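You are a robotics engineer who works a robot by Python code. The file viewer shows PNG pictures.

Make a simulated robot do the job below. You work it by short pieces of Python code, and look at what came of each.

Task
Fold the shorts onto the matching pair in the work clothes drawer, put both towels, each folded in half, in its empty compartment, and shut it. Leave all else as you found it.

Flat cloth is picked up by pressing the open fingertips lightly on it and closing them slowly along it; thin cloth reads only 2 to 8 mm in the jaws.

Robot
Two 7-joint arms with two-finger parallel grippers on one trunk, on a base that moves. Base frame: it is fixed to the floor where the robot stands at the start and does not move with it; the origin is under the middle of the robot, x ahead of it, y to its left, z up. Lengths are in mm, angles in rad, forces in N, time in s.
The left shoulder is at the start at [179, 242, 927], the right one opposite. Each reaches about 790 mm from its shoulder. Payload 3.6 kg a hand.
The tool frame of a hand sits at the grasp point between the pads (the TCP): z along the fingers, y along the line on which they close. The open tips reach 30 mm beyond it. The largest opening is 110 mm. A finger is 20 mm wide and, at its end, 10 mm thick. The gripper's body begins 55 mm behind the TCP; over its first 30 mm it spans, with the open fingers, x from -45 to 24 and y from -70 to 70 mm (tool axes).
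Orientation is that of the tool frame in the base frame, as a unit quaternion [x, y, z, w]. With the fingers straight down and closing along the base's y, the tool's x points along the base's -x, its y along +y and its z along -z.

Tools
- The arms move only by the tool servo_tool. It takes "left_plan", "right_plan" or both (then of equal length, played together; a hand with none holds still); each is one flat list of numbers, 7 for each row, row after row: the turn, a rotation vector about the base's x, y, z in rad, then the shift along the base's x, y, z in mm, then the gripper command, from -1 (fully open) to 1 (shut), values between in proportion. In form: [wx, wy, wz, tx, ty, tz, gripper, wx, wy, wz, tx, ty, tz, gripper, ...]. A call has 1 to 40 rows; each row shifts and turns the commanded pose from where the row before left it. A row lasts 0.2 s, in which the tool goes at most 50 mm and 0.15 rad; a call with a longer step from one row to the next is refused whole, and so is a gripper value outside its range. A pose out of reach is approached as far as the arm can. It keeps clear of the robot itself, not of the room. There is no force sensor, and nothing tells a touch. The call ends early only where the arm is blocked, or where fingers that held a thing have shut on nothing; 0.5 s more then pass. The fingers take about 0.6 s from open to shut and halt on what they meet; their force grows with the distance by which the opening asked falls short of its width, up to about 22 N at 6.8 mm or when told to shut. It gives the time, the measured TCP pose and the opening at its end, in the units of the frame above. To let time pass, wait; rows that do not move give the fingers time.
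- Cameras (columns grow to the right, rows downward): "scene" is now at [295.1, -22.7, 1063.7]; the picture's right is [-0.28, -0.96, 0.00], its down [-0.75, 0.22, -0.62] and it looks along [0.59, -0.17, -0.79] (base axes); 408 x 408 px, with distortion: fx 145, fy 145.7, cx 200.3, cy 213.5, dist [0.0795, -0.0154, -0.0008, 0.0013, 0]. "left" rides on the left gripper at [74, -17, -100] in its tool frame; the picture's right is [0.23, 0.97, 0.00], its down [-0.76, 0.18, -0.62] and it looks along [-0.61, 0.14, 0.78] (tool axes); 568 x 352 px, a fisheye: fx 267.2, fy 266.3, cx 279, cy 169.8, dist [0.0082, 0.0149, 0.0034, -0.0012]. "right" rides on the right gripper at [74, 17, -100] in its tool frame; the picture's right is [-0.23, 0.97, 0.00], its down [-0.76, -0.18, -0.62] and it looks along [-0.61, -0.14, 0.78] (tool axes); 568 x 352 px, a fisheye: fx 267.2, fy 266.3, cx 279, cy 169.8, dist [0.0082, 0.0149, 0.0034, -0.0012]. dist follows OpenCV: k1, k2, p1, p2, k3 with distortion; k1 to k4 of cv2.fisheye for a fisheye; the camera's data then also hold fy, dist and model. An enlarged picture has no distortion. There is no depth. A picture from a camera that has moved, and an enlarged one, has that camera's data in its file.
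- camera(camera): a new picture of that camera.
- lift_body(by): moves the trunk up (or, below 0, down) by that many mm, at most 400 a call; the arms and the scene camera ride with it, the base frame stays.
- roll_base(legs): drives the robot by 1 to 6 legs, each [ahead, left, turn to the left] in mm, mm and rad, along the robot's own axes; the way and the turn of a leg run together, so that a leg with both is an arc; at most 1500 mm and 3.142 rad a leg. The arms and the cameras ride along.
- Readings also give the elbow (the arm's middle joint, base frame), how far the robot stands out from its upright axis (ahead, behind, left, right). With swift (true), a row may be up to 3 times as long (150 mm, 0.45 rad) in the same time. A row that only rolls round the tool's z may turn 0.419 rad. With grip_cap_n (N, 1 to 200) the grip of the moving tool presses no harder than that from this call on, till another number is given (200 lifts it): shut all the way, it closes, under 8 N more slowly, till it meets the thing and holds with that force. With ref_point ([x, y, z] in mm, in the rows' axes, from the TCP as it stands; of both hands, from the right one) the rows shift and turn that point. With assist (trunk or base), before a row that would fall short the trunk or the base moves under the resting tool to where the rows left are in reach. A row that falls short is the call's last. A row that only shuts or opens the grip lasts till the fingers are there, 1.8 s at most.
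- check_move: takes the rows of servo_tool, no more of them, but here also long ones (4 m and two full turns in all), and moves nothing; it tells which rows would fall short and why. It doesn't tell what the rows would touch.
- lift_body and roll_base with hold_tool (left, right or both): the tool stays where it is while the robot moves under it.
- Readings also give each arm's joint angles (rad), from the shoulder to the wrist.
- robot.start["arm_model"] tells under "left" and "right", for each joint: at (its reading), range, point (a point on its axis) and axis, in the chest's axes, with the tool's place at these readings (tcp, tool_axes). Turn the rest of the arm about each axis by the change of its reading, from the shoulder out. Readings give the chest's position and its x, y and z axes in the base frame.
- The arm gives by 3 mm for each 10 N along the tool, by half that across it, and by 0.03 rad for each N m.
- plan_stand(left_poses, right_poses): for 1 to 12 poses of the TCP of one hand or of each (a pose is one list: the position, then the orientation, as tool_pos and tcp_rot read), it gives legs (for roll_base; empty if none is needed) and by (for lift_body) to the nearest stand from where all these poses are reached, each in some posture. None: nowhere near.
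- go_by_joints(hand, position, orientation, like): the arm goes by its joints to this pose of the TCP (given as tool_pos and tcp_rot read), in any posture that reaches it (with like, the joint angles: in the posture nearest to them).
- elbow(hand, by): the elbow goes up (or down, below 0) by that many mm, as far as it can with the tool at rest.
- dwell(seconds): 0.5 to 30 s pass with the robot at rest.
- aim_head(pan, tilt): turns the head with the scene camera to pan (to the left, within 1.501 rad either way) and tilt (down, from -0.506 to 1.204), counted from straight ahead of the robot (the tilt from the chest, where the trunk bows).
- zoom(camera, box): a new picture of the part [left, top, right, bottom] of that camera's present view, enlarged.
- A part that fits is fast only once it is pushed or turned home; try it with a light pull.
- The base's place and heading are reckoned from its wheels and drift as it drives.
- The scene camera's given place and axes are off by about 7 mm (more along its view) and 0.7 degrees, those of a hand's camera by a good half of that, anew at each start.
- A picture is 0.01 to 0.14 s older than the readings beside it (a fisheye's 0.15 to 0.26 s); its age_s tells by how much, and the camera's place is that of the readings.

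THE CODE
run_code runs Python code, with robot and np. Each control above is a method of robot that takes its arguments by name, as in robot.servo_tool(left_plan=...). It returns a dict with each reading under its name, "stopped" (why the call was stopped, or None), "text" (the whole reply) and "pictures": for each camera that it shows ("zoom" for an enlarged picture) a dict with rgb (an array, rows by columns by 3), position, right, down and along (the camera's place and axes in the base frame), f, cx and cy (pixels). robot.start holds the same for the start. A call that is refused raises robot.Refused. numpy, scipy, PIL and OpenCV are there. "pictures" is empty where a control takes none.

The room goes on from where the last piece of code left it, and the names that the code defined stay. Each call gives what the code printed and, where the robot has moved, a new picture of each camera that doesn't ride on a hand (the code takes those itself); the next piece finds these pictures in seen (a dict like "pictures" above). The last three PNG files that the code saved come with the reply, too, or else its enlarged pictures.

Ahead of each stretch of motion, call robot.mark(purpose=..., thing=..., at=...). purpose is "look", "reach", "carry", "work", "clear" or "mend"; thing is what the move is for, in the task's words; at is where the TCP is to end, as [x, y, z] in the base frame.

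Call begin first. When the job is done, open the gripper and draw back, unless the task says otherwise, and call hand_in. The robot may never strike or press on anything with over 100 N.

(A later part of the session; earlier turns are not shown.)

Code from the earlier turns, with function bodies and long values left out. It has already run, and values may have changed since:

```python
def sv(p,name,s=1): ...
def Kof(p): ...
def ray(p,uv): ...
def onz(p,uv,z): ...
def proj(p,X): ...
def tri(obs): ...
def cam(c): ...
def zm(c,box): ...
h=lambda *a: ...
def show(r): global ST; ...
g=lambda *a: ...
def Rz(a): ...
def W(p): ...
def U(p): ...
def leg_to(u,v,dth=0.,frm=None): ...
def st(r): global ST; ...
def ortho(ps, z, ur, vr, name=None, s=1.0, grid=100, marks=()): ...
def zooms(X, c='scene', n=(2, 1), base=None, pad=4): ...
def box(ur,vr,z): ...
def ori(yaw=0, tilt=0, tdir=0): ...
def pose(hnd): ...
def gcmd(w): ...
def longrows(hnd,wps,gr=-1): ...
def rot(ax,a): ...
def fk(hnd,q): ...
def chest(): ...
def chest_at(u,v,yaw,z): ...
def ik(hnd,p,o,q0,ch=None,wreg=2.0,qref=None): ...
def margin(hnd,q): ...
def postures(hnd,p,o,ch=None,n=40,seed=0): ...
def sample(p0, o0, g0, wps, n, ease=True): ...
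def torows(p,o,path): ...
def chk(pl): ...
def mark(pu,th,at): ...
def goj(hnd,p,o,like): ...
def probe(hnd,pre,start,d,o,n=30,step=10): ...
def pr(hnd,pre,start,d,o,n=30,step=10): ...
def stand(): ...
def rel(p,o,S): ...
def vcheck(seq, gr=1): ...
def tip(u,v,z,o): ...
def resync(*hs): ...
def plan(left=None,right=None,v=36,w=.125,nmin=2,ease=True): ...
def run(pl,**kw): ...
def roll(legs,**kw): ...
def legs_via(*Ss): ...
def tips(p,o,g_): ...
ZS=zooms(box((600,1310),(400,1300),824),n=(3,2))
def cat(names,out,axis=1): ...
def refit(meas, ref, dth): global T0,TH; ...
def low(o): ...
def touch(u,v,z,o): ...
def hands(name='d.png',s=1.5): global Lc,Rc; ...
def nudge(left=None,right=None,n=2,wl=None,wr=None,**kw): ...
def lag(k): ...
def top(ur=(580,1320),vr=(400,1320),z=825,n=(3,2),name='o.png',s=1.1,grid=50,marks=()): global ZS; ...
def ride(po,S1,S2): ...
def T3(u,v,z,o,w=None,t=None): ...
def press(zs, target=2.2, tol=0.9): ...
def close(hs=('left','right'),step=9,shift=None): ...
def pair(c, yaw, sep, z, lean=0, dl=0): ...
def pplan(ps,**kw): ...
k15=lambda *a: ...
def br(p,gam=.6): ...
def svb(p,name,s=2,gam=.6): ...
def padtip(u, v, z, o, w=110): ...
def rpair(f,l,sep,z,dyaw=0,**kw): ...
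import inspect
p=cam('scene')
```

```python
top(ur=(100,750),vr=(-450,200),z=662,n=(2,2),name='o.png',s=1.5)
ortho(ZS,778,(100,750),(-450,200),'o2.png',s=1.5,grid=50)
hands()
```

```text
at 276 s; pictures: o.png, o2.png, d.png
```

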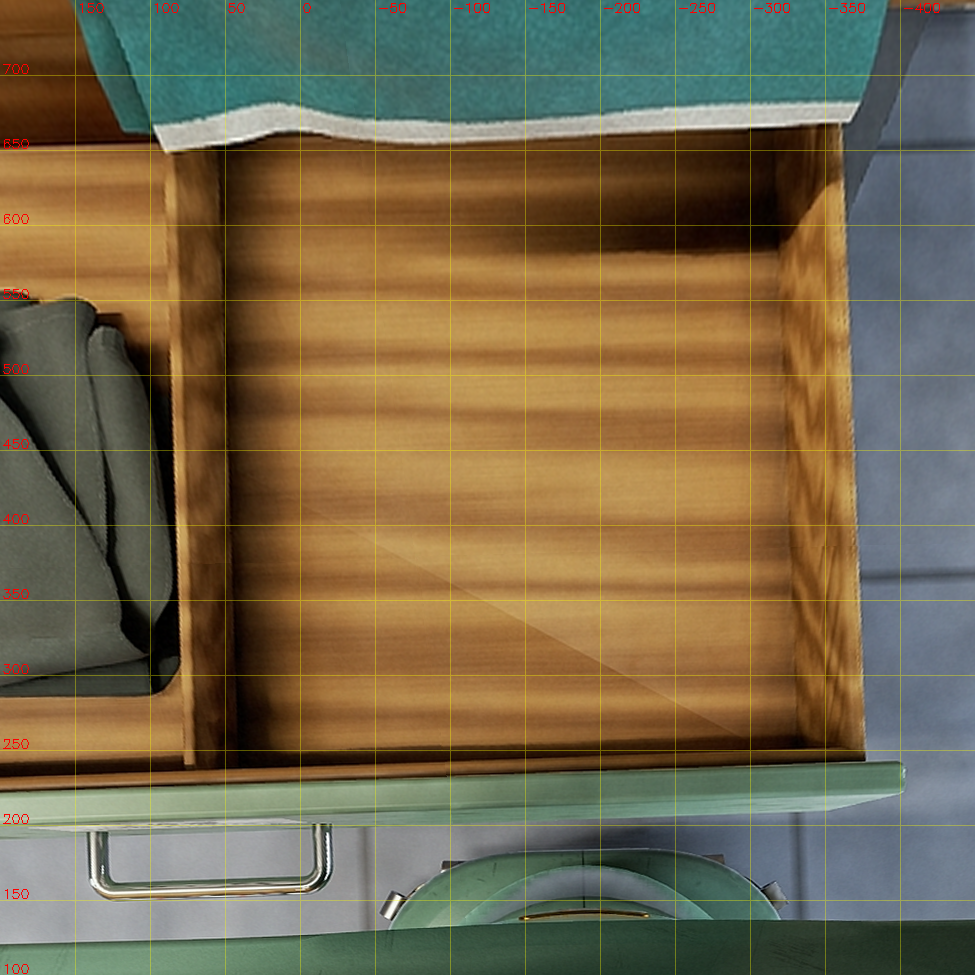

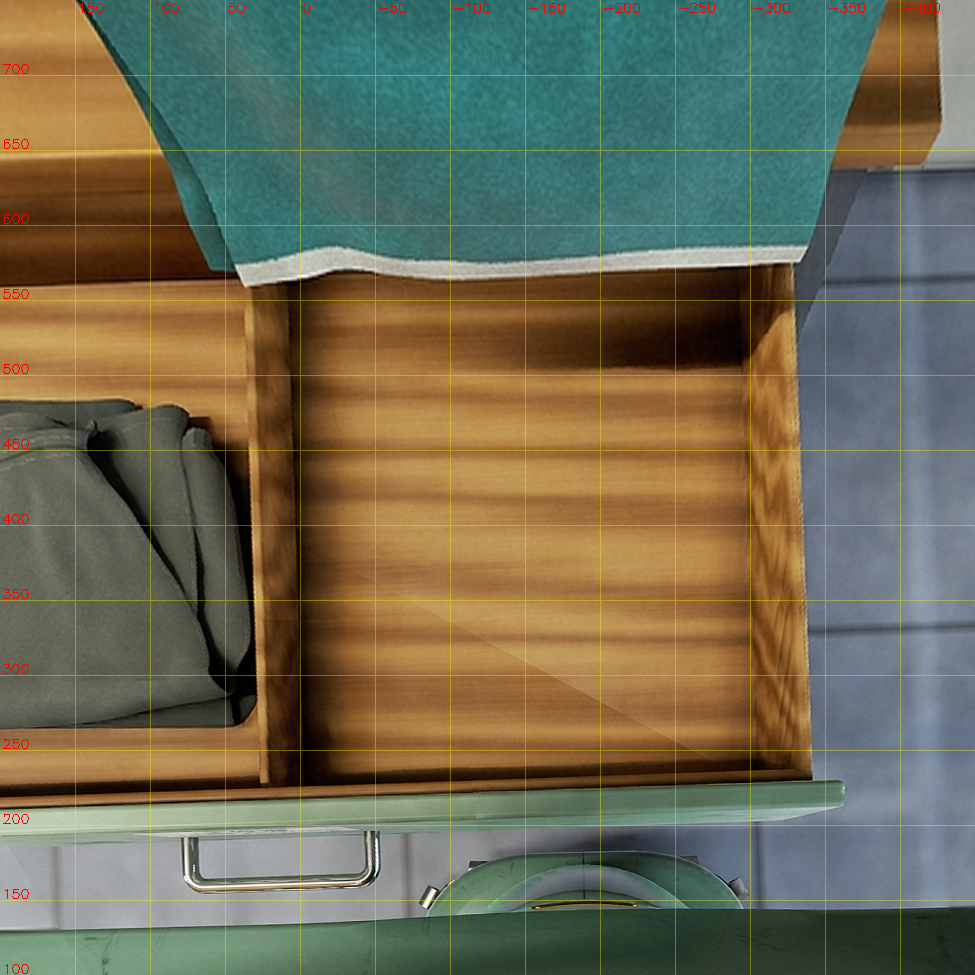

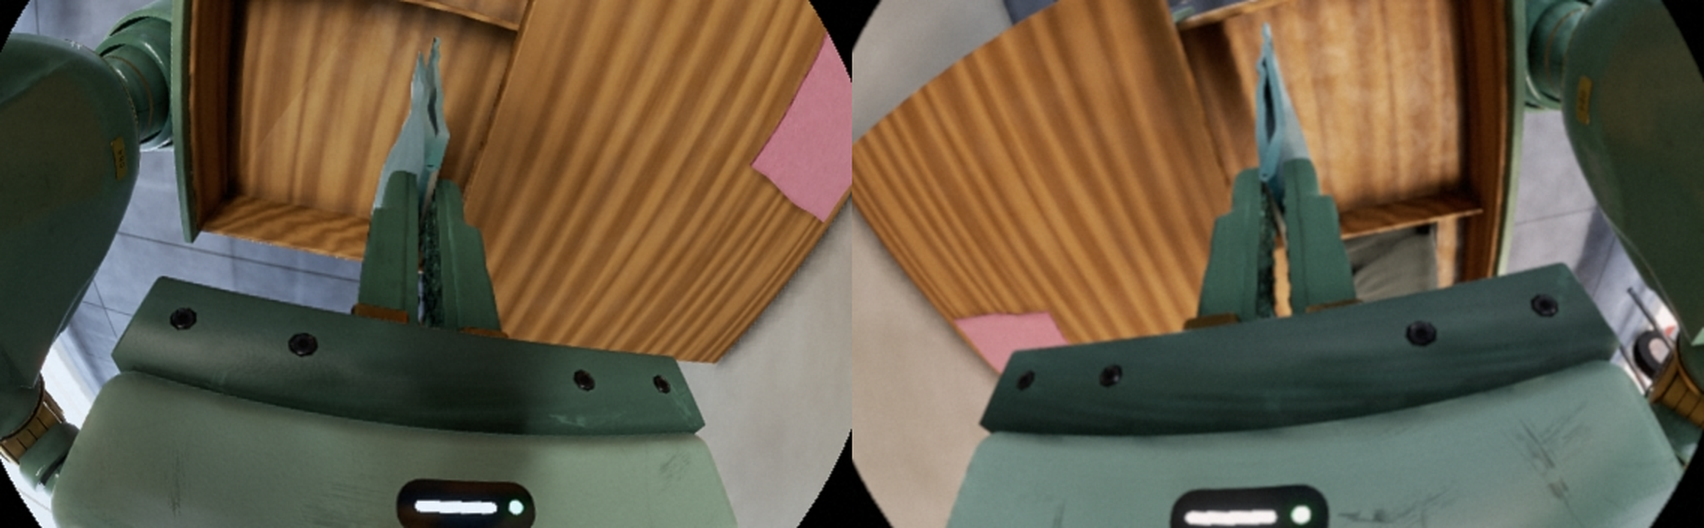

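```python
refit((231,-144.5),(222,-142),0.03)
print(stand(),pose('left')[0],pose('right')[0])
vc=-142
ps=[pair((u,vc),0,280,z,lean=le,dl=6) for u,z,le in [(556,1065,0),(586,985,0),(584,942,1),(535,897,3),(465,835,3),(392,758,2),(322,679,0)]]
pl=pplan(ps,v=26)
print(chk(pl))
for i in range(0,len(pl[1]['right']),3): print(np.round(pl[1]['right'][i][0]))
```

```text
(np.float64(-14.753550143903027), np.float64(-186.184146933473), np.float64(-0.5156620156177414)) [ 506.887  -11.178 1159.   ] [ 506.394 -290.277 1152.   ]
(21, 'every row is in reach')
[ 516. -288. 1144.]
[ 566. -282. 1077.]
[ 585. -282.  991.]
[ 532. -282.  926.]
[ 466. -282.  868.]
[ 405. -282.  804.]
[ 346. -282.  738.]
at 276 s; pictures: scene
```

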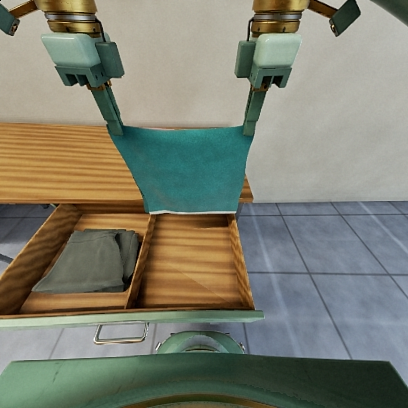

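```python
mark('carry','teal towel',ps[-1][1][0])
r=run(pl)
hands()
top(ur=(150,750),vr=(-400,150),z=665,n=(2,2),name='o.png',s=1.5)
```

```text
t 281.2 stop None base [ -14.735 -186.282] -0.009 chest [  54.026 -185.321 1134.4  ]
  left [321.657  -1.952 716.   ] z [-0.003 -0.    -1.   ] y [ 1.     0.001 -0.003] w 4.6 q [ 1.388  0.789 -1.986  2.143  1.33  -1.403  0.377] el [ 292.  258. 1031.]
  right [ 321.354 -281.524  709.3  ] z [-0.     0.003 -1.   ] y [-1.     0.002  0.   ] w 6.1 q [ 1.023  0.546 -1.574  2.019  1.393 -1.813  0.496] el [ 278. -565.  939.]
  miss left [-0.343  0.048  1.   ] rot 0.003 rows 21
  miss right [-0.646  0.476  0.3  ] rot 0.004 rows 21
at 281 s; pictures: scene, d.png, o.png
```

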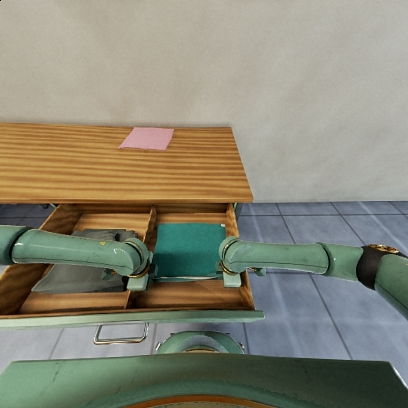

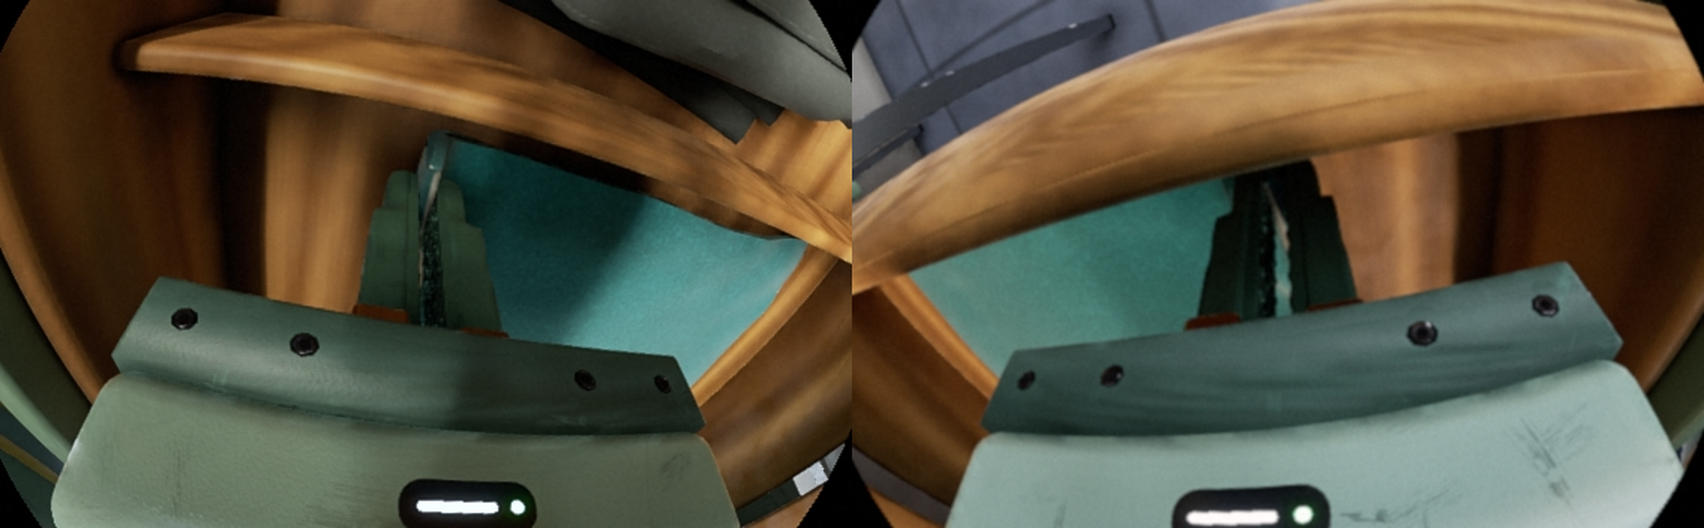

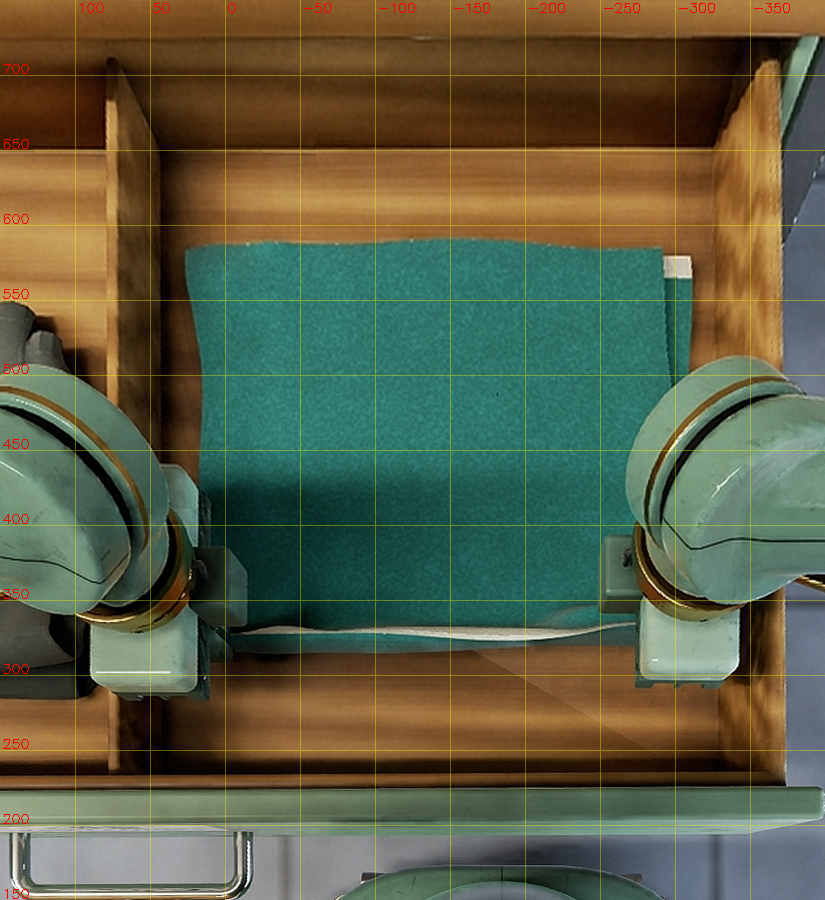

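```python
def WP(p,w=None,share=None): return [(x[0],x[1],w,share) for x in p]
a0=WP(pair((316,-142),0,280,680,dl=6),76,3.0)
a1=WP(pair((320,-142),0,276,770,dl=6),76)
a2=WP(pair((365,-160),0,270,860,dl=6),60)
a3=WP(pair((430,-186),0,260,905,dl=6),30)
pl=pplan([a0,a1,a2,a3],v=34)
print(chk(pl))
for i in range(len(pl[1]['right'])): print(np.round(pl[1]['right'][i][0]),round(pl[0]['right'][i][6],2))
```

```text
(13, 'every row is in reach')
[ 321. -282.  709.] 0.82
[ 318. -282.  709.] 0.43
[ 316. -282.  710.] -0.02
[ 316. -282.  711.] -0.38
[ 317. -281.  737.] -0.38
[ 319. -280.  779.] -0.38
[ 322. -280.  814.] -0.34
[ 334. -284.  845.] -0.25
[ 352. -291.  873.] -0.16
[ 371. -297.  897.] -0.03
[ 394. -304.  916.] 0.19
[ 418. -312.  930.] 0.37
[ 430. -316.  935.] 0.45
at 281 s; pictures: scene
```

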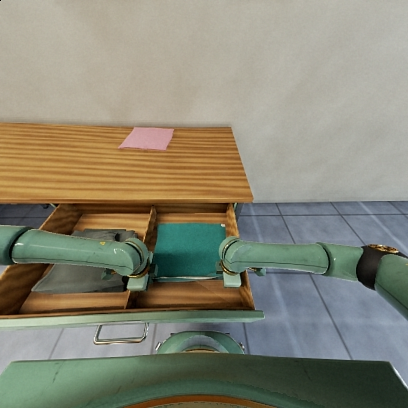

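```python
mark('clear','teal towel',a3[1][0])
r=run(pl)
top(ur=(150,750),vr=(-400,150),z=665,n=(2,2),name='o.png',s=1.5)
hands()
ZS=zooms(box((950,1350),(-50,350),823),n=(1,1));ortho(ZS,823,(950,1350),(-50,350),'o2.png',s=2,grid=50)
```

```text
t 284.2 stop None base [ -14.735 -186.282] -0.009 chest [  53.811 -185.259 1134.8  ]
  left [429.856 -56.164 942.   ] z [-0.003  0.003 -1.   ] y [ 1.    -0.002 -0.003] w 29.6 q [ 1.951  0.63  -1.78   2.002  2.185 -1.705  0.3  ] el [ 341.  215. 1173.]
  right [ 429.331 -315.746  935.9  ] z [ 0.003  0.003 -1.   ] y [-1.    -0.002 -0.003] w 30.2 q [ 1.581  0.627 -1.365  2.002  2.201 -2.122  0.503] el [ 336. -589. 1087.]
  miss left [-0.144 -0.164  1.   ] rot 0.005 rows 13
  miss right [-0.669  0.254  0.9  ] rot 0.005 rows 13
at 284 s; pictures: scene, o.png, d.png, o2.png
```

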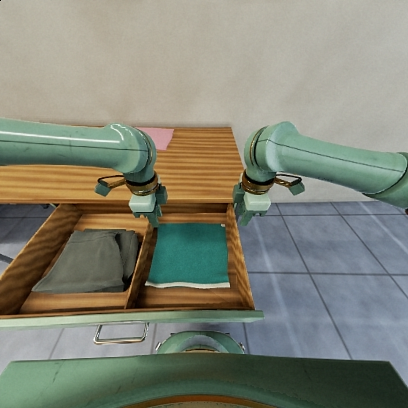

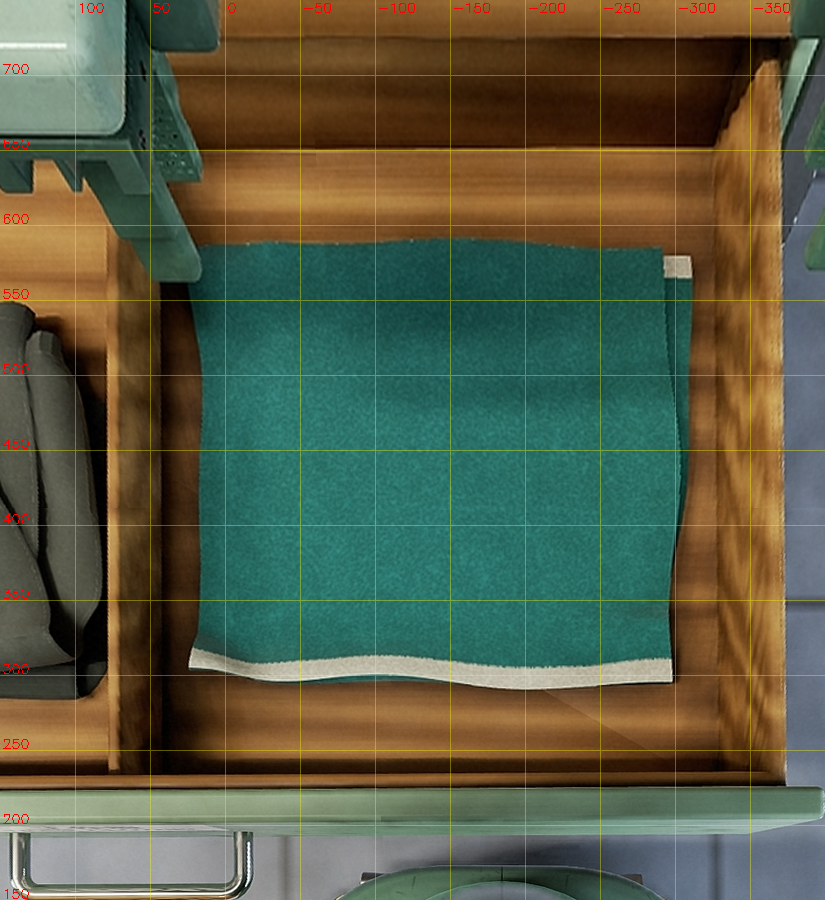

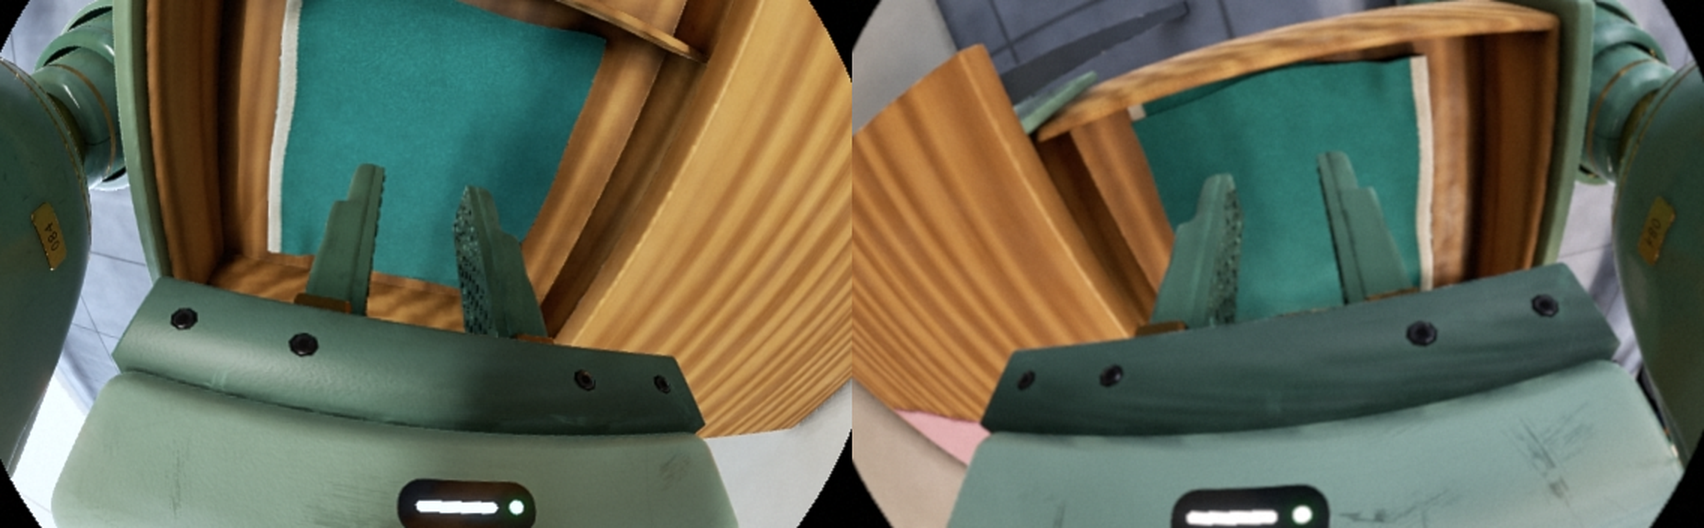

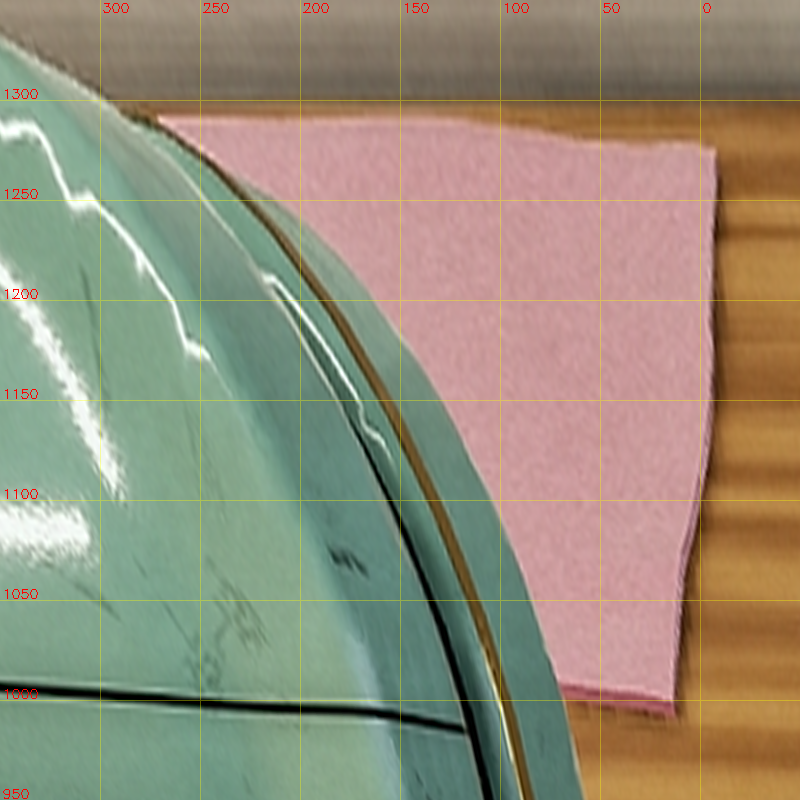

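```python
svb(robot.start['pictures']['scene'],'s0.png',2.5,1.0)
p=zm('scene',[135,255,245,305]);svb(p,'z1.png',1.5,1.0)
p=zm('left',[140,0,260,190]);svb(p,'z2.png',1.5,1.0)
import os;print([f for f in os.listdir('.') if f.endswith('.png')])
```

```text
['s0.png', 'r.png', 'a.png', 'c.png', 's.png', 's2.png', 'z1.png', 'd.png', 'l.png', 'o2.png', 'z2.png', 'o.png']
at 284 s; pictures: s0.png, z1.png, z2.png
```

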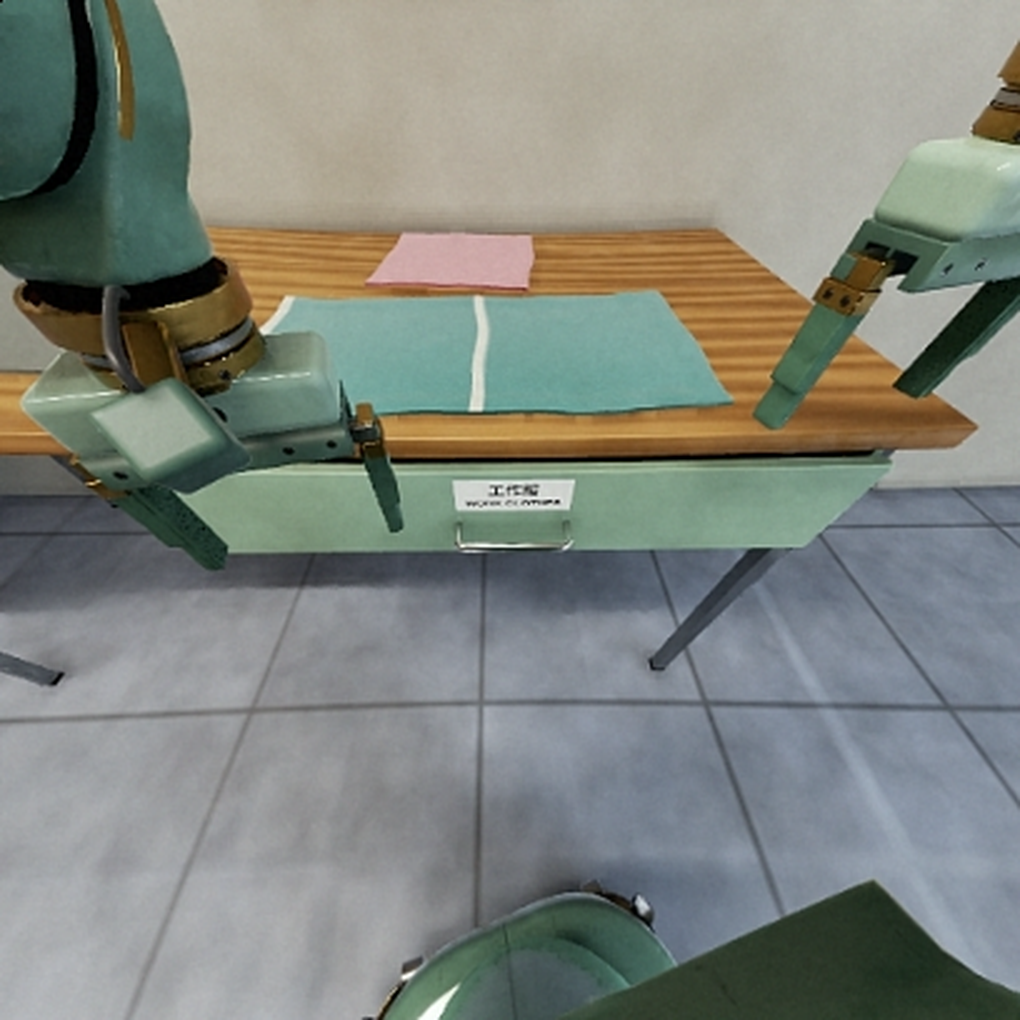

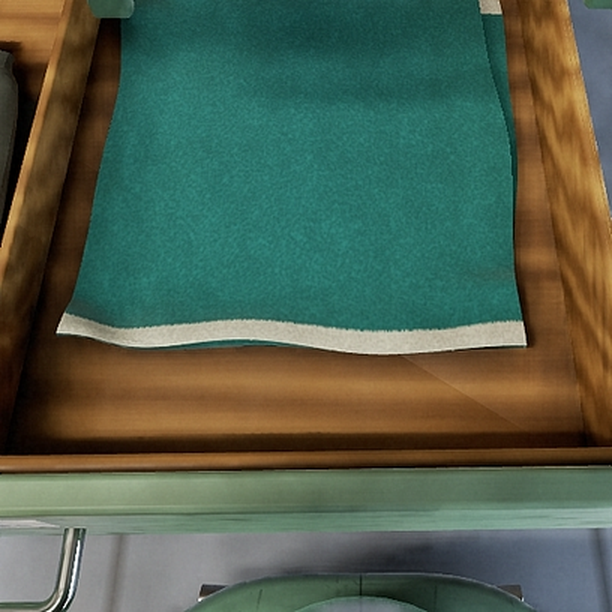

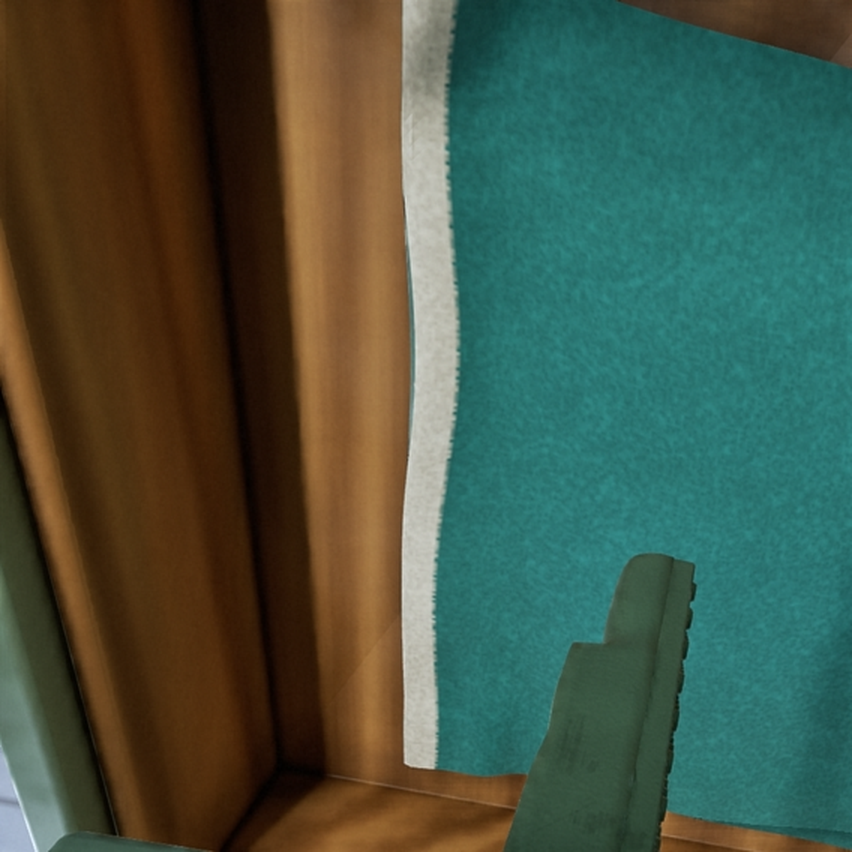

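```python
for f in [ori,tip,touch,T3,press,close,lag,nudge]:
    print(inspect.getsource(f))
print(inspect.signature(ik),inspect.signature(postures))
for S in [(440,620,-15),(440,620,-25),(440,620,-35),(455,600,-15)]:
  for tl,tr in [(10,10),(20,20),(30,30)]:
    oa=ori(-90,tl,-45);ob=ori(90,tr,-20)
    print(S,tl,tr,vcheck([(S,tip(1040,250,826,oa),tip(1032,60,820,ob))])[:260].replace('\n',' | '))
```

```text
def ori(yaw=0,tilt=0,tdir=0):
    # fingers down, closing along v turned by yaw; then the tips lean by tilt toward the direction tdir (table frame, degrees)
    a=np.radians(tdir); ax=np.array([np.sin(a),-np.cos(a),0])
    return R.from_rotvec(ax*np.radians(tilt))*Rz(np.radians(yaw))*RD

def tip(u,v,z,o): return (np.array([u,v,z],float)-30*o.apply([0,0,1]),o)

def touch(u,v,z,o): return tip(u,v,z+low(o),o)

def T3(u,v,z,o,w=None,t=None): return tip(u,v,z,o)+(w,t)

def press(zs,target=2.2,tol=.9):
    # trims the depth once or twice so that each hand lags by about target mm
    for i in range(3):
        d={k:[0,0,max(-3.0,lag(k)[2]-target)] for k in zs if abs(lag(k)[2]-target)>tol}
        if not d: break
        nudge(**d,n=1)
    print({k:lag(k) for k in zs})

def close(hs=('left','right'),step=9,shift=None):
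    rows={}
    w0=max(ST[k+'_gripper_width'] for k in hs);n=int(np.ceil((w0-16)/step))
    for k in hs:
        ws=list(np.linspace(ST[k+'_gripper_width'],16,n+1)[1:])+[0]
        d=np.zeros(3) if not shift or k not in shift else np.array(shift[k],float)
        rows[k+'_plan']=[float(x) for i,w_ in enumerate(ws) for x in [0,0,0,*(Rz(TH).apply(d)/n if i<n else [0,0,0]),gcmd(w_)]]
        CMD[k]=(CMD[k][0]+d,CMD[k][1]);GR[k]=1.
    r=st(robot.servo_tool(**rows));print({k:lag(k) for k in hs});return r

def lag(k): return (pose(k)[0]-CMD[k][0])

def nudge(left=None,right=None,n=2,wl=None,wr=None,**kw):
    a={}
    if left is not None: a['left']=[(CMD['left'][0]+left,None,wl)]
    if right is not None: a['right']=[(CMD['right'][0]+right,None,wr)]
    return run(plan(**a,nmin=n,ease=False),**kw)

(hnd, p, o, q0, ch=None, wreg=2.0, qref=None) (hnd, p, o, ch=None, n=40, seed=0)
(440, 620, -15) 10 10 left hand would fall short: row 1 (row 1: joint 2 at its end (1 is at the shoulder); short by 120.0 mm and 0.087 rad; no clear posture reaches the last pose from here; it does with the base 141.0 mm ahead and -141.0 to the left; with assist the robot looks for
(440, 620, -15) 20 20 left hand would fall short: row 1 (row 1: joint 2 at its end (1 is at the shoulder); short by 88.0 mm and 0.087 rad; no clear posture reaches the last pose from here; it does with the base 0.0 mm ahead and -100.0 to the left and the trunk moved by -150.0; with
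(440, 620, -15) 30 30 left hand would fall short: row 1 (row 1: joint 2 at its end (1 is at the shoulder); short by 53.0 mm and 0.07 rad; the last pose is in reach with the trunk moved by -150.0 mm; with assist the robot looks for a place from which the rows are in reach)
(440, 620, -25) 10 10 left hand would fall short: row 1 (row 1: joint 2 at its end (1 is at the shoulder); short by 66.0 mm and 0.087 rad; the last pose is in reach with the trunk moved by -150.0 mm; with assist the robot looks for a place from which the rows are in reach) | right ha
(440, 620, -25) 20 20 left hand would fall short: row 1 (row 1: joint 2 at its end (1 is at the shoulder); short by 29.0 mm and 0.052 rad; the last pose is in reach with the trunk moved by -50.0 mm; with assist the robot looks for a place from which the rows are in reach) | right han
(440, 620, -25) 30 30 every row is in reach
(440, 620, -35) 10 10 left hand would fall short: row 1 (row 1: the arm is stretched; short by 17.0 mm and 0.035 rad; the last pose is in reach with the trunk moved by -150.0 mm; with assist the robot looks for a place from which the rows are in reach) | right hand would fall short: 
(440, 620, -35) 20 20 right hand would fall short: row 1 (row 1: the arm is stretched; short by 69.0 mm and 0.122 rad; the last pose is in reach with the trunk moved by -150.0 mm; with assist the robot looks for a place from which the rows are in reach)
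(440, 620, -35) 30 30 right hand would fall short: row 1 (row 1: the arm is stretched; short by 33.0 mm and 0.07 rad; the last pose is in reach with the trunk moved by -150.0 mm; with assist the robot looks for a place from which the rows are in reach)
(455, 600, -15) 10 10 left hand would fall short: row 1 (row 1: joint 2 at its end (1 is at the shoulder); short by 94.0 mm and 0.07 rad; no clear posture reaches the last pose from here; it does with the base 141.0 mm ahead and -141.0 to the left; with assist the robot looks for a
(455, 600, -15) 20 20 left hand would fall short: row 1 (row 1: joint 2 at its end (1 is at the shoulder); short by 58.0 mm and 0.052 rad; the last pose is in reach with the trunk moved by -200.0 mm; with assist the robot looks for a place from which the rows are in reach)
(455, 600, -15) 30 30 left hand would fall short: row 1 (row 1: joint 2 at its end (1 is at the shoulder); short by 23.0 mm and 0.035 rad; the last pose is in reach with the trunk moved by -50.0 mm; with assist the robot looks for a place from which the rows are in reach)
at 284 s; pictures: scene
```

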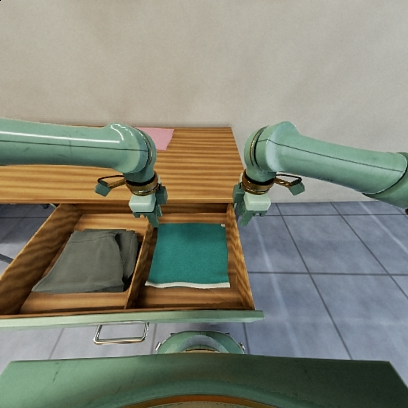

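```python
mark('reach','pink towel',(1040,160,850))
r=roll(legs_via((-15,650,0),(310,650,-18)))
print(stand())
st(robot.aim_head(pan=-0.2,tilt=0.8))
svb(cam('scene'),'s.png',2.5,1.0)
```

```text
t 293.5 stop None base [305.598 654.381] -0.295 chest [ 378.274  631.864 1134.9  ]
  left [774.87  649.843 942.1  ] z [-0.001  0.001 -1.   ] y [ 0.959 -0.284 -0.002] w 29.6 q [ 1.951  0.632 -1.78   2.005  2.182 -1.703  0.304] el [ 766.  936. 1173.]
  right [701.462 400.641 935.5  ] z [ 0.003  0.003 -1.   ] y [-0.96   0.279 -0.002] w 30.2 q [ 1.581  0.628 -1.367  2.004  2.197 -2.122  0.504] el [ 536.  166. 1086.]
(np.float64(305.5977005642065), np.float64(654.3814996223151), np.float64(-16.902254956359286))
t 294.6 stop None base [305.499 654.363] -0.295 chest [ 378.569  631.918 1134.8  ]
  left [775.048 649.978 941.8  ] z [-0.003  0.    -1.   ] y [ 0.959 -0.284 -0.003] w 29.6 q [ 1.95   0.632 -1.78   2.005  2.182 -1.703  0.304] el [ 766.  936. 1173.]
  right [701.641 400.775 935.3  ] z [ 0.003  0.003 -1.   ] y [-0.96   0.279 -0.002] w 30.2 q [ 1.581  0.628 -1.367  2.004  2.197 -2.122  0.504] el [ 536.  166. 1086.]
at 295 s; pictures: scene, s.png
```

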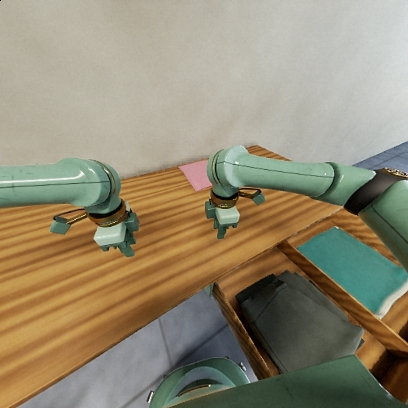

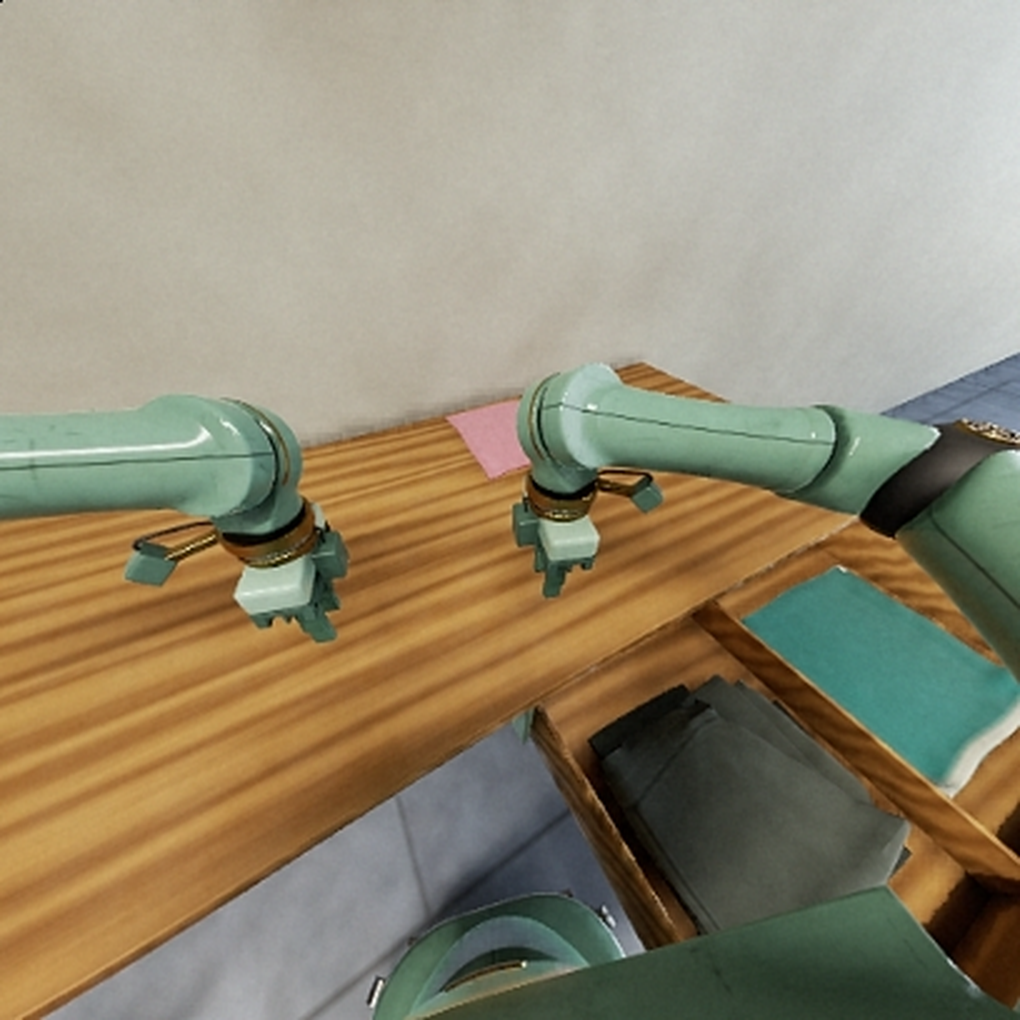

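```python
top(ur=(350,750),vr=(300,1000),z=820,n=(2,2),name='o.png',s=1.5)
ortho(ZS,778,(350,750),(300,700),'o2.png',s=2,grid=50)
top(ur=(900,1350),vr=(-50,400),z=823,n=(1,1),name='a.png',s=1.8)
```

```text
at 295 s; pictures: o.png, o2.png, a.png
```

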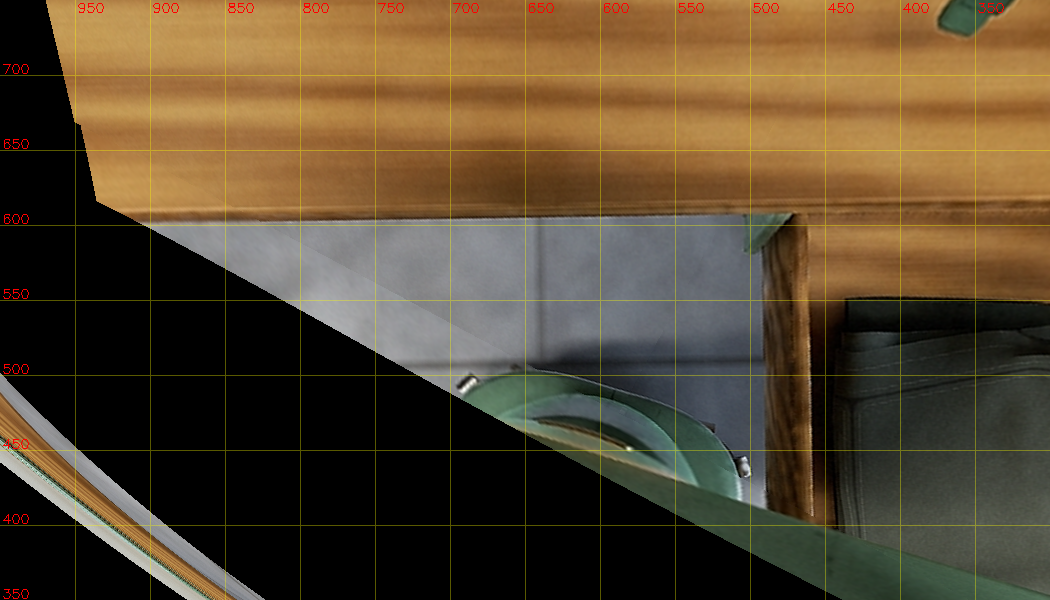

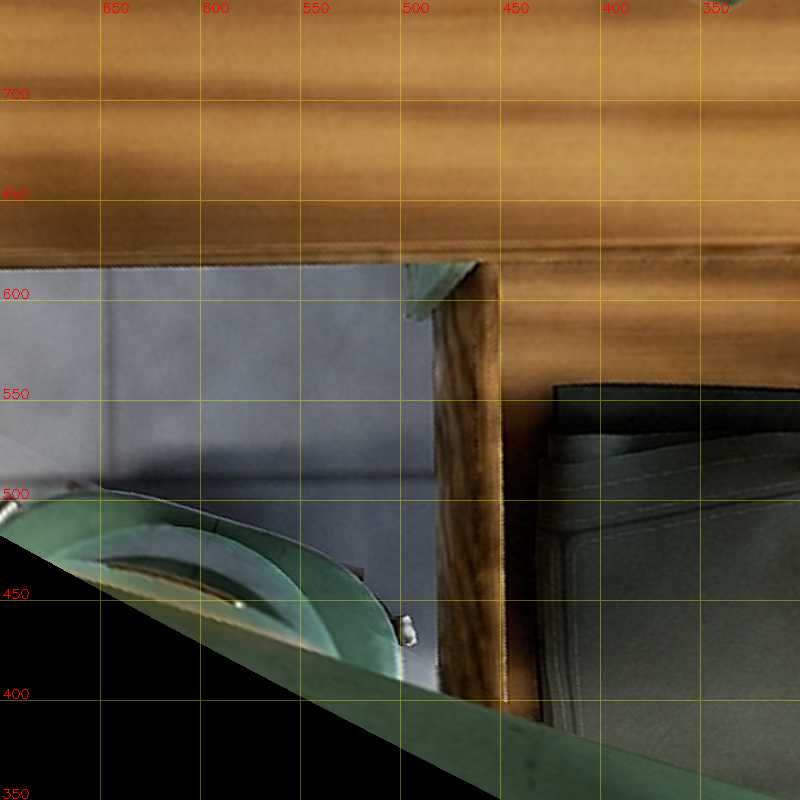

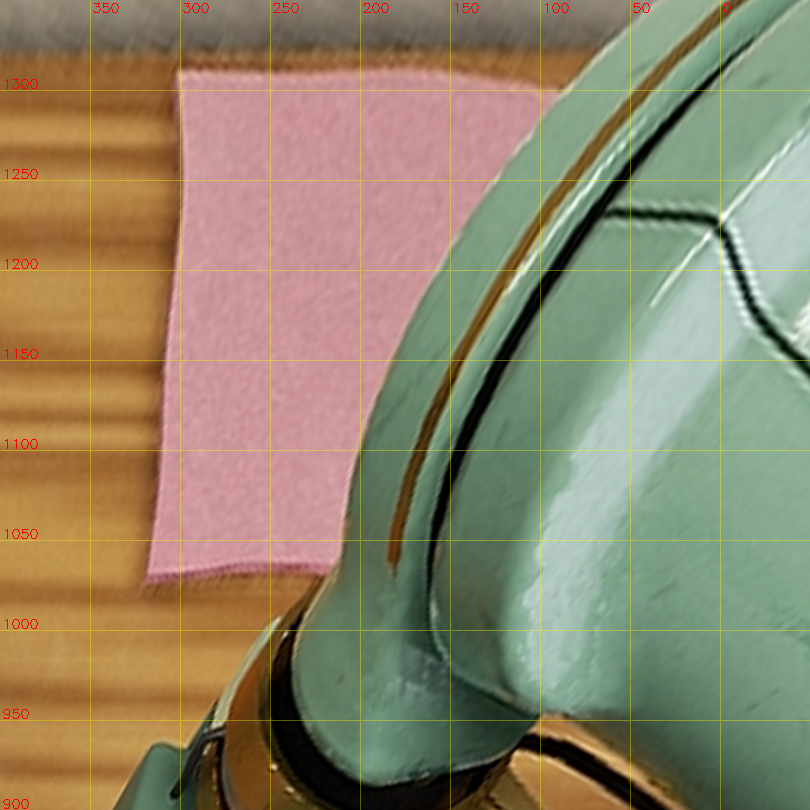

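```python
refit((608,461),(605,449),0.013)
print(stand())
for S in [(436,620,-24),(436,620,-27),(436,620,-30)]:
  for t in [30,35,40]:
    oa=ori(-45,t,-45);ob=ori(155,t,-25)
    print(S,t,vcheck([(S,tip(850,450,880,ori(-85,15,-45)),tip(850,200,880,ori(110,15,-25))),(S,tip(1052,250,828,oa),tip(1042,70,822,ob)),(S,tip(780,370,828,oa),tip(770,190,822,ob))])[:330].replace('\n',' | '))
```

```text
(np.float64(305.03856653882525), np.float64(646.2794586116996), np.float64(-17.647100090029355))
(436, 620, -24) 30 every row is in reach
(436, 620, -24) 35 every row is in reach
(436, 620, -24) 40 every row is in reach
(436, 620, -27) 30 every row is in reach
(436, 620, -27) 35 every row is in reach
(436, 620, -27) 40 every row is in reach
(436, 620, -30) 30 right hand would fall short: row 2 (row 2: the arm is stretched; short by 6.0 mm and 0.017 rad; another posture of the arm reaches the last pose; with assist the robot looks for a place from which the rows are in reach)
(436, 620, -30) 35 every row is in reach
(436, 620, -30) 40 every row is in reach
at 295 s; pictures: scene
```

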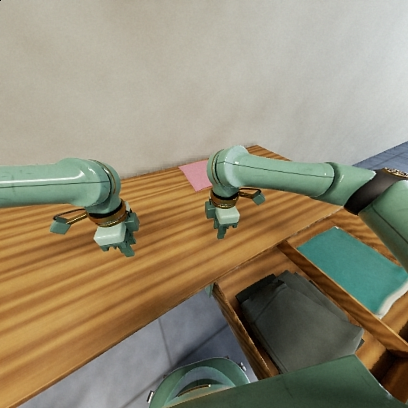

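```python
mark('reach','pink towel',(1040,160,850))
r=roll(legs_via((432,624,-26)))
print(stand())
top(ur=(900,1350),vr=(-50,400),z=823,n=(1,1),name='a.png',s=1.8)
hands()
```

```text
t 297.0 stop None base [439.022 621.461] -0.446 chest [ 504.748  591.794 1135.   ]
  left [899.507 548.778 941.7  ] z [-0.003  0.    -1.   ] y [ 0.904 -0.427 -0.003] w 29.6 q [ 1.951  0.63  -1.78   2.005  2.182 -1.703  0.304] el [ 935.  833. 1173.]
  right [788.456 313.751 935.3  ] z [ 0.003  0.002 -1.   ] y [-0.905  0.425 -0.002] w 30.2 q [ 1.581  0.628 -1.367  2.004  2.197 -2.122  0.504] el [ 588.  106. 1086.]
(np.float64(439.02167757129644), np.float64(621.4614015148896), np.float64(-25.553917662834717))
at 297 s; pictures: scene, a.png, d.png
```

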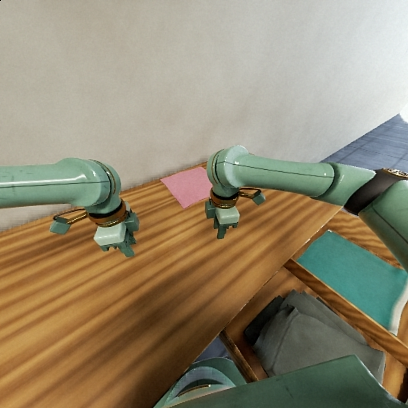

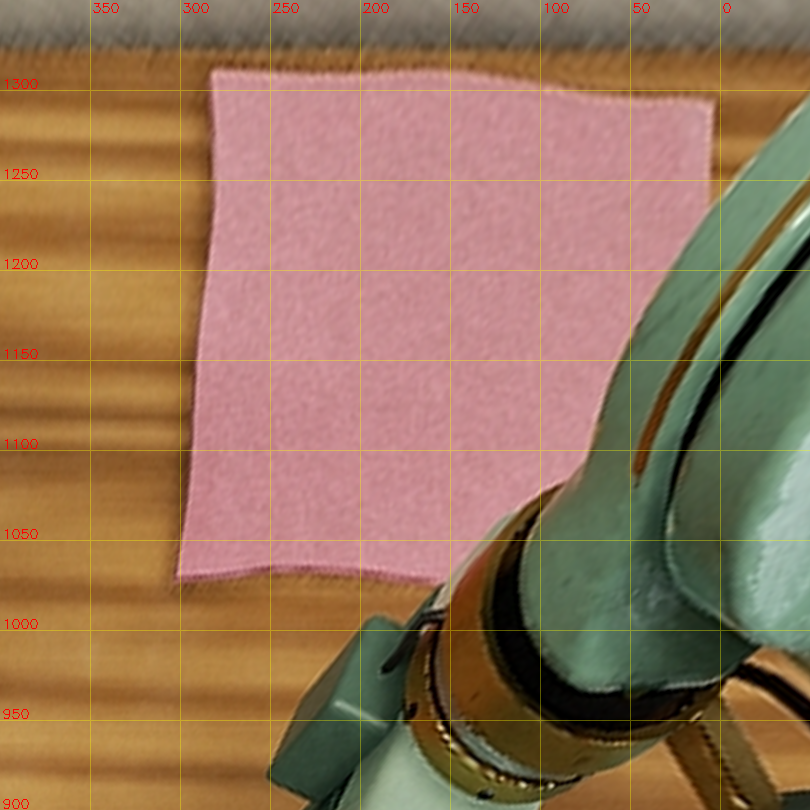

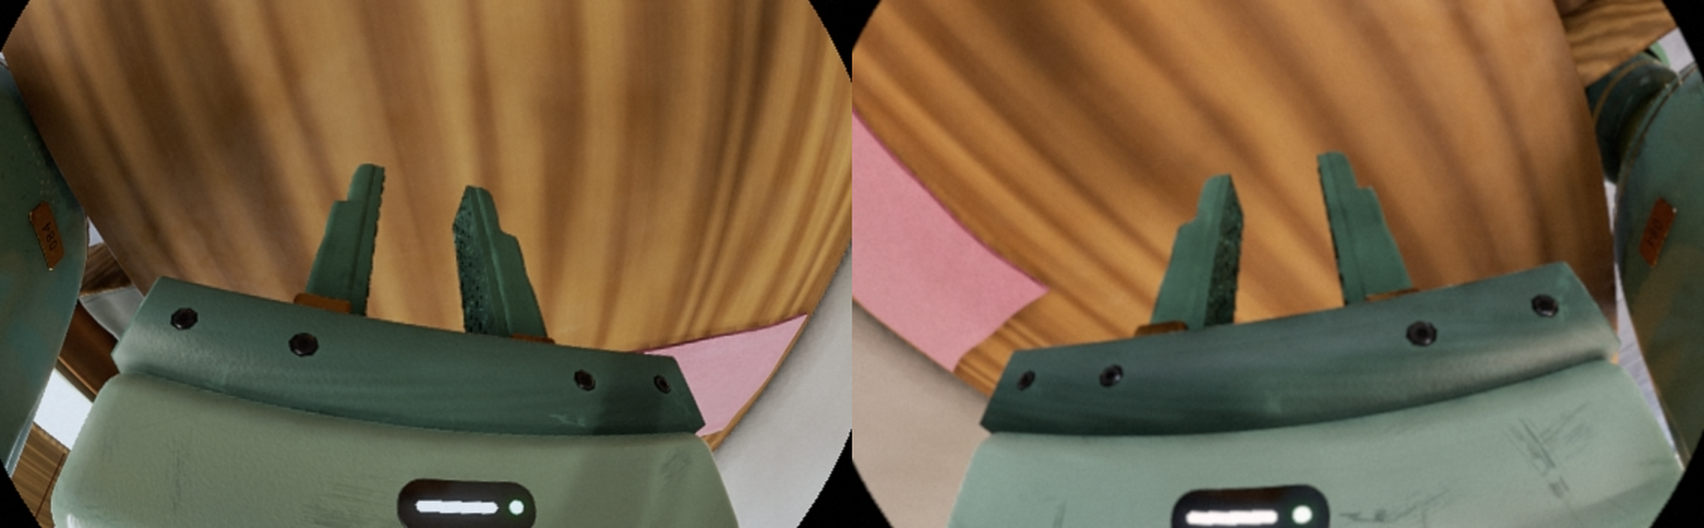

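```python
oa=ori(-37,33,-37);ob=ori(155,33,-25)
A=touch(1064,244,842,oa);B=touch(1047,72,836,ob)
pl=plan(left=[tip(990,380,893,ori(-70,18,-45))+(30,None),tip(1052,262,862,ori(-42,31,-38))+(30,None),A+(30,None)],
        right=[tip(930,170,888,ori(115,18,-25))+(30,None),tip(1032,82,856,ori(150,31,-25))+(30,None),B+(30,None)],v=36,w=.125)
print(chk(pl))
for i in range(0,len(pl[1]['right']),2): print(np.round(pl[1]['left'][i][0]),np.round(pl[1]['right'][i][0]))
print(A[0],B[0])
```

```text
(13, 'every row is in reach')
[905. 539. 941.] [797. 304. 935.]
[930. 491. 938.] [835. 262. 932.]
[956. 441. 931.] [877. 218. 925.]
[982. 390. 922.] [919. 176. 917.]
[1006.  339.  912.] [961. 136. 907.]
[1031.  288.  895.] [1004.   99.  889.]
[1051.  254.  873.] [1032.   79.  867.]
[1050.951  253.833  872.607] [1032.192   78.905  866.607]
at 297 s; pictures: scene
```

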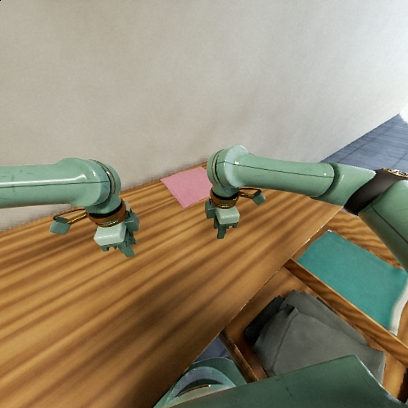

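```python
mark('reach','pink towel',B[0])
r=run(pl)
hands()
svb(zm('scene',[140,140,260,240]),'z1.png',1.6,1.0)
```

```text
t 300.1 stop None base [438.808 621.526] -0.446 chest [ 504.337  591.825 1135.6  ]
  left [1050.211  254.737  872.4  ] z [ 0.431 -0.329 -0.84 ] y [ 0.605  0.796 -0.001] w 29.6 q [ 1.606 -0.351 -1.716  0.321  1.569 -1.054  0.894] el [ 819.  561. 1082.]
  right [1031.012   78.903  866.2  ] z [ 0.491 -0.233 -0.839] y [-0.421 -0.907  0.006] w 30.2 q [ 1.401  0.279 -0.986  0.71   1.126 -1.23  -2.442] el [ 654.  183. 1037.]
  miss left [-0.74   0.904 -0.207] rot 0.006 rows 13
  miss right [-1.18  -0.003 -0.407] rot 0.006 rows 13
at 300 s; pictures: scene, d.png, z1.png
```

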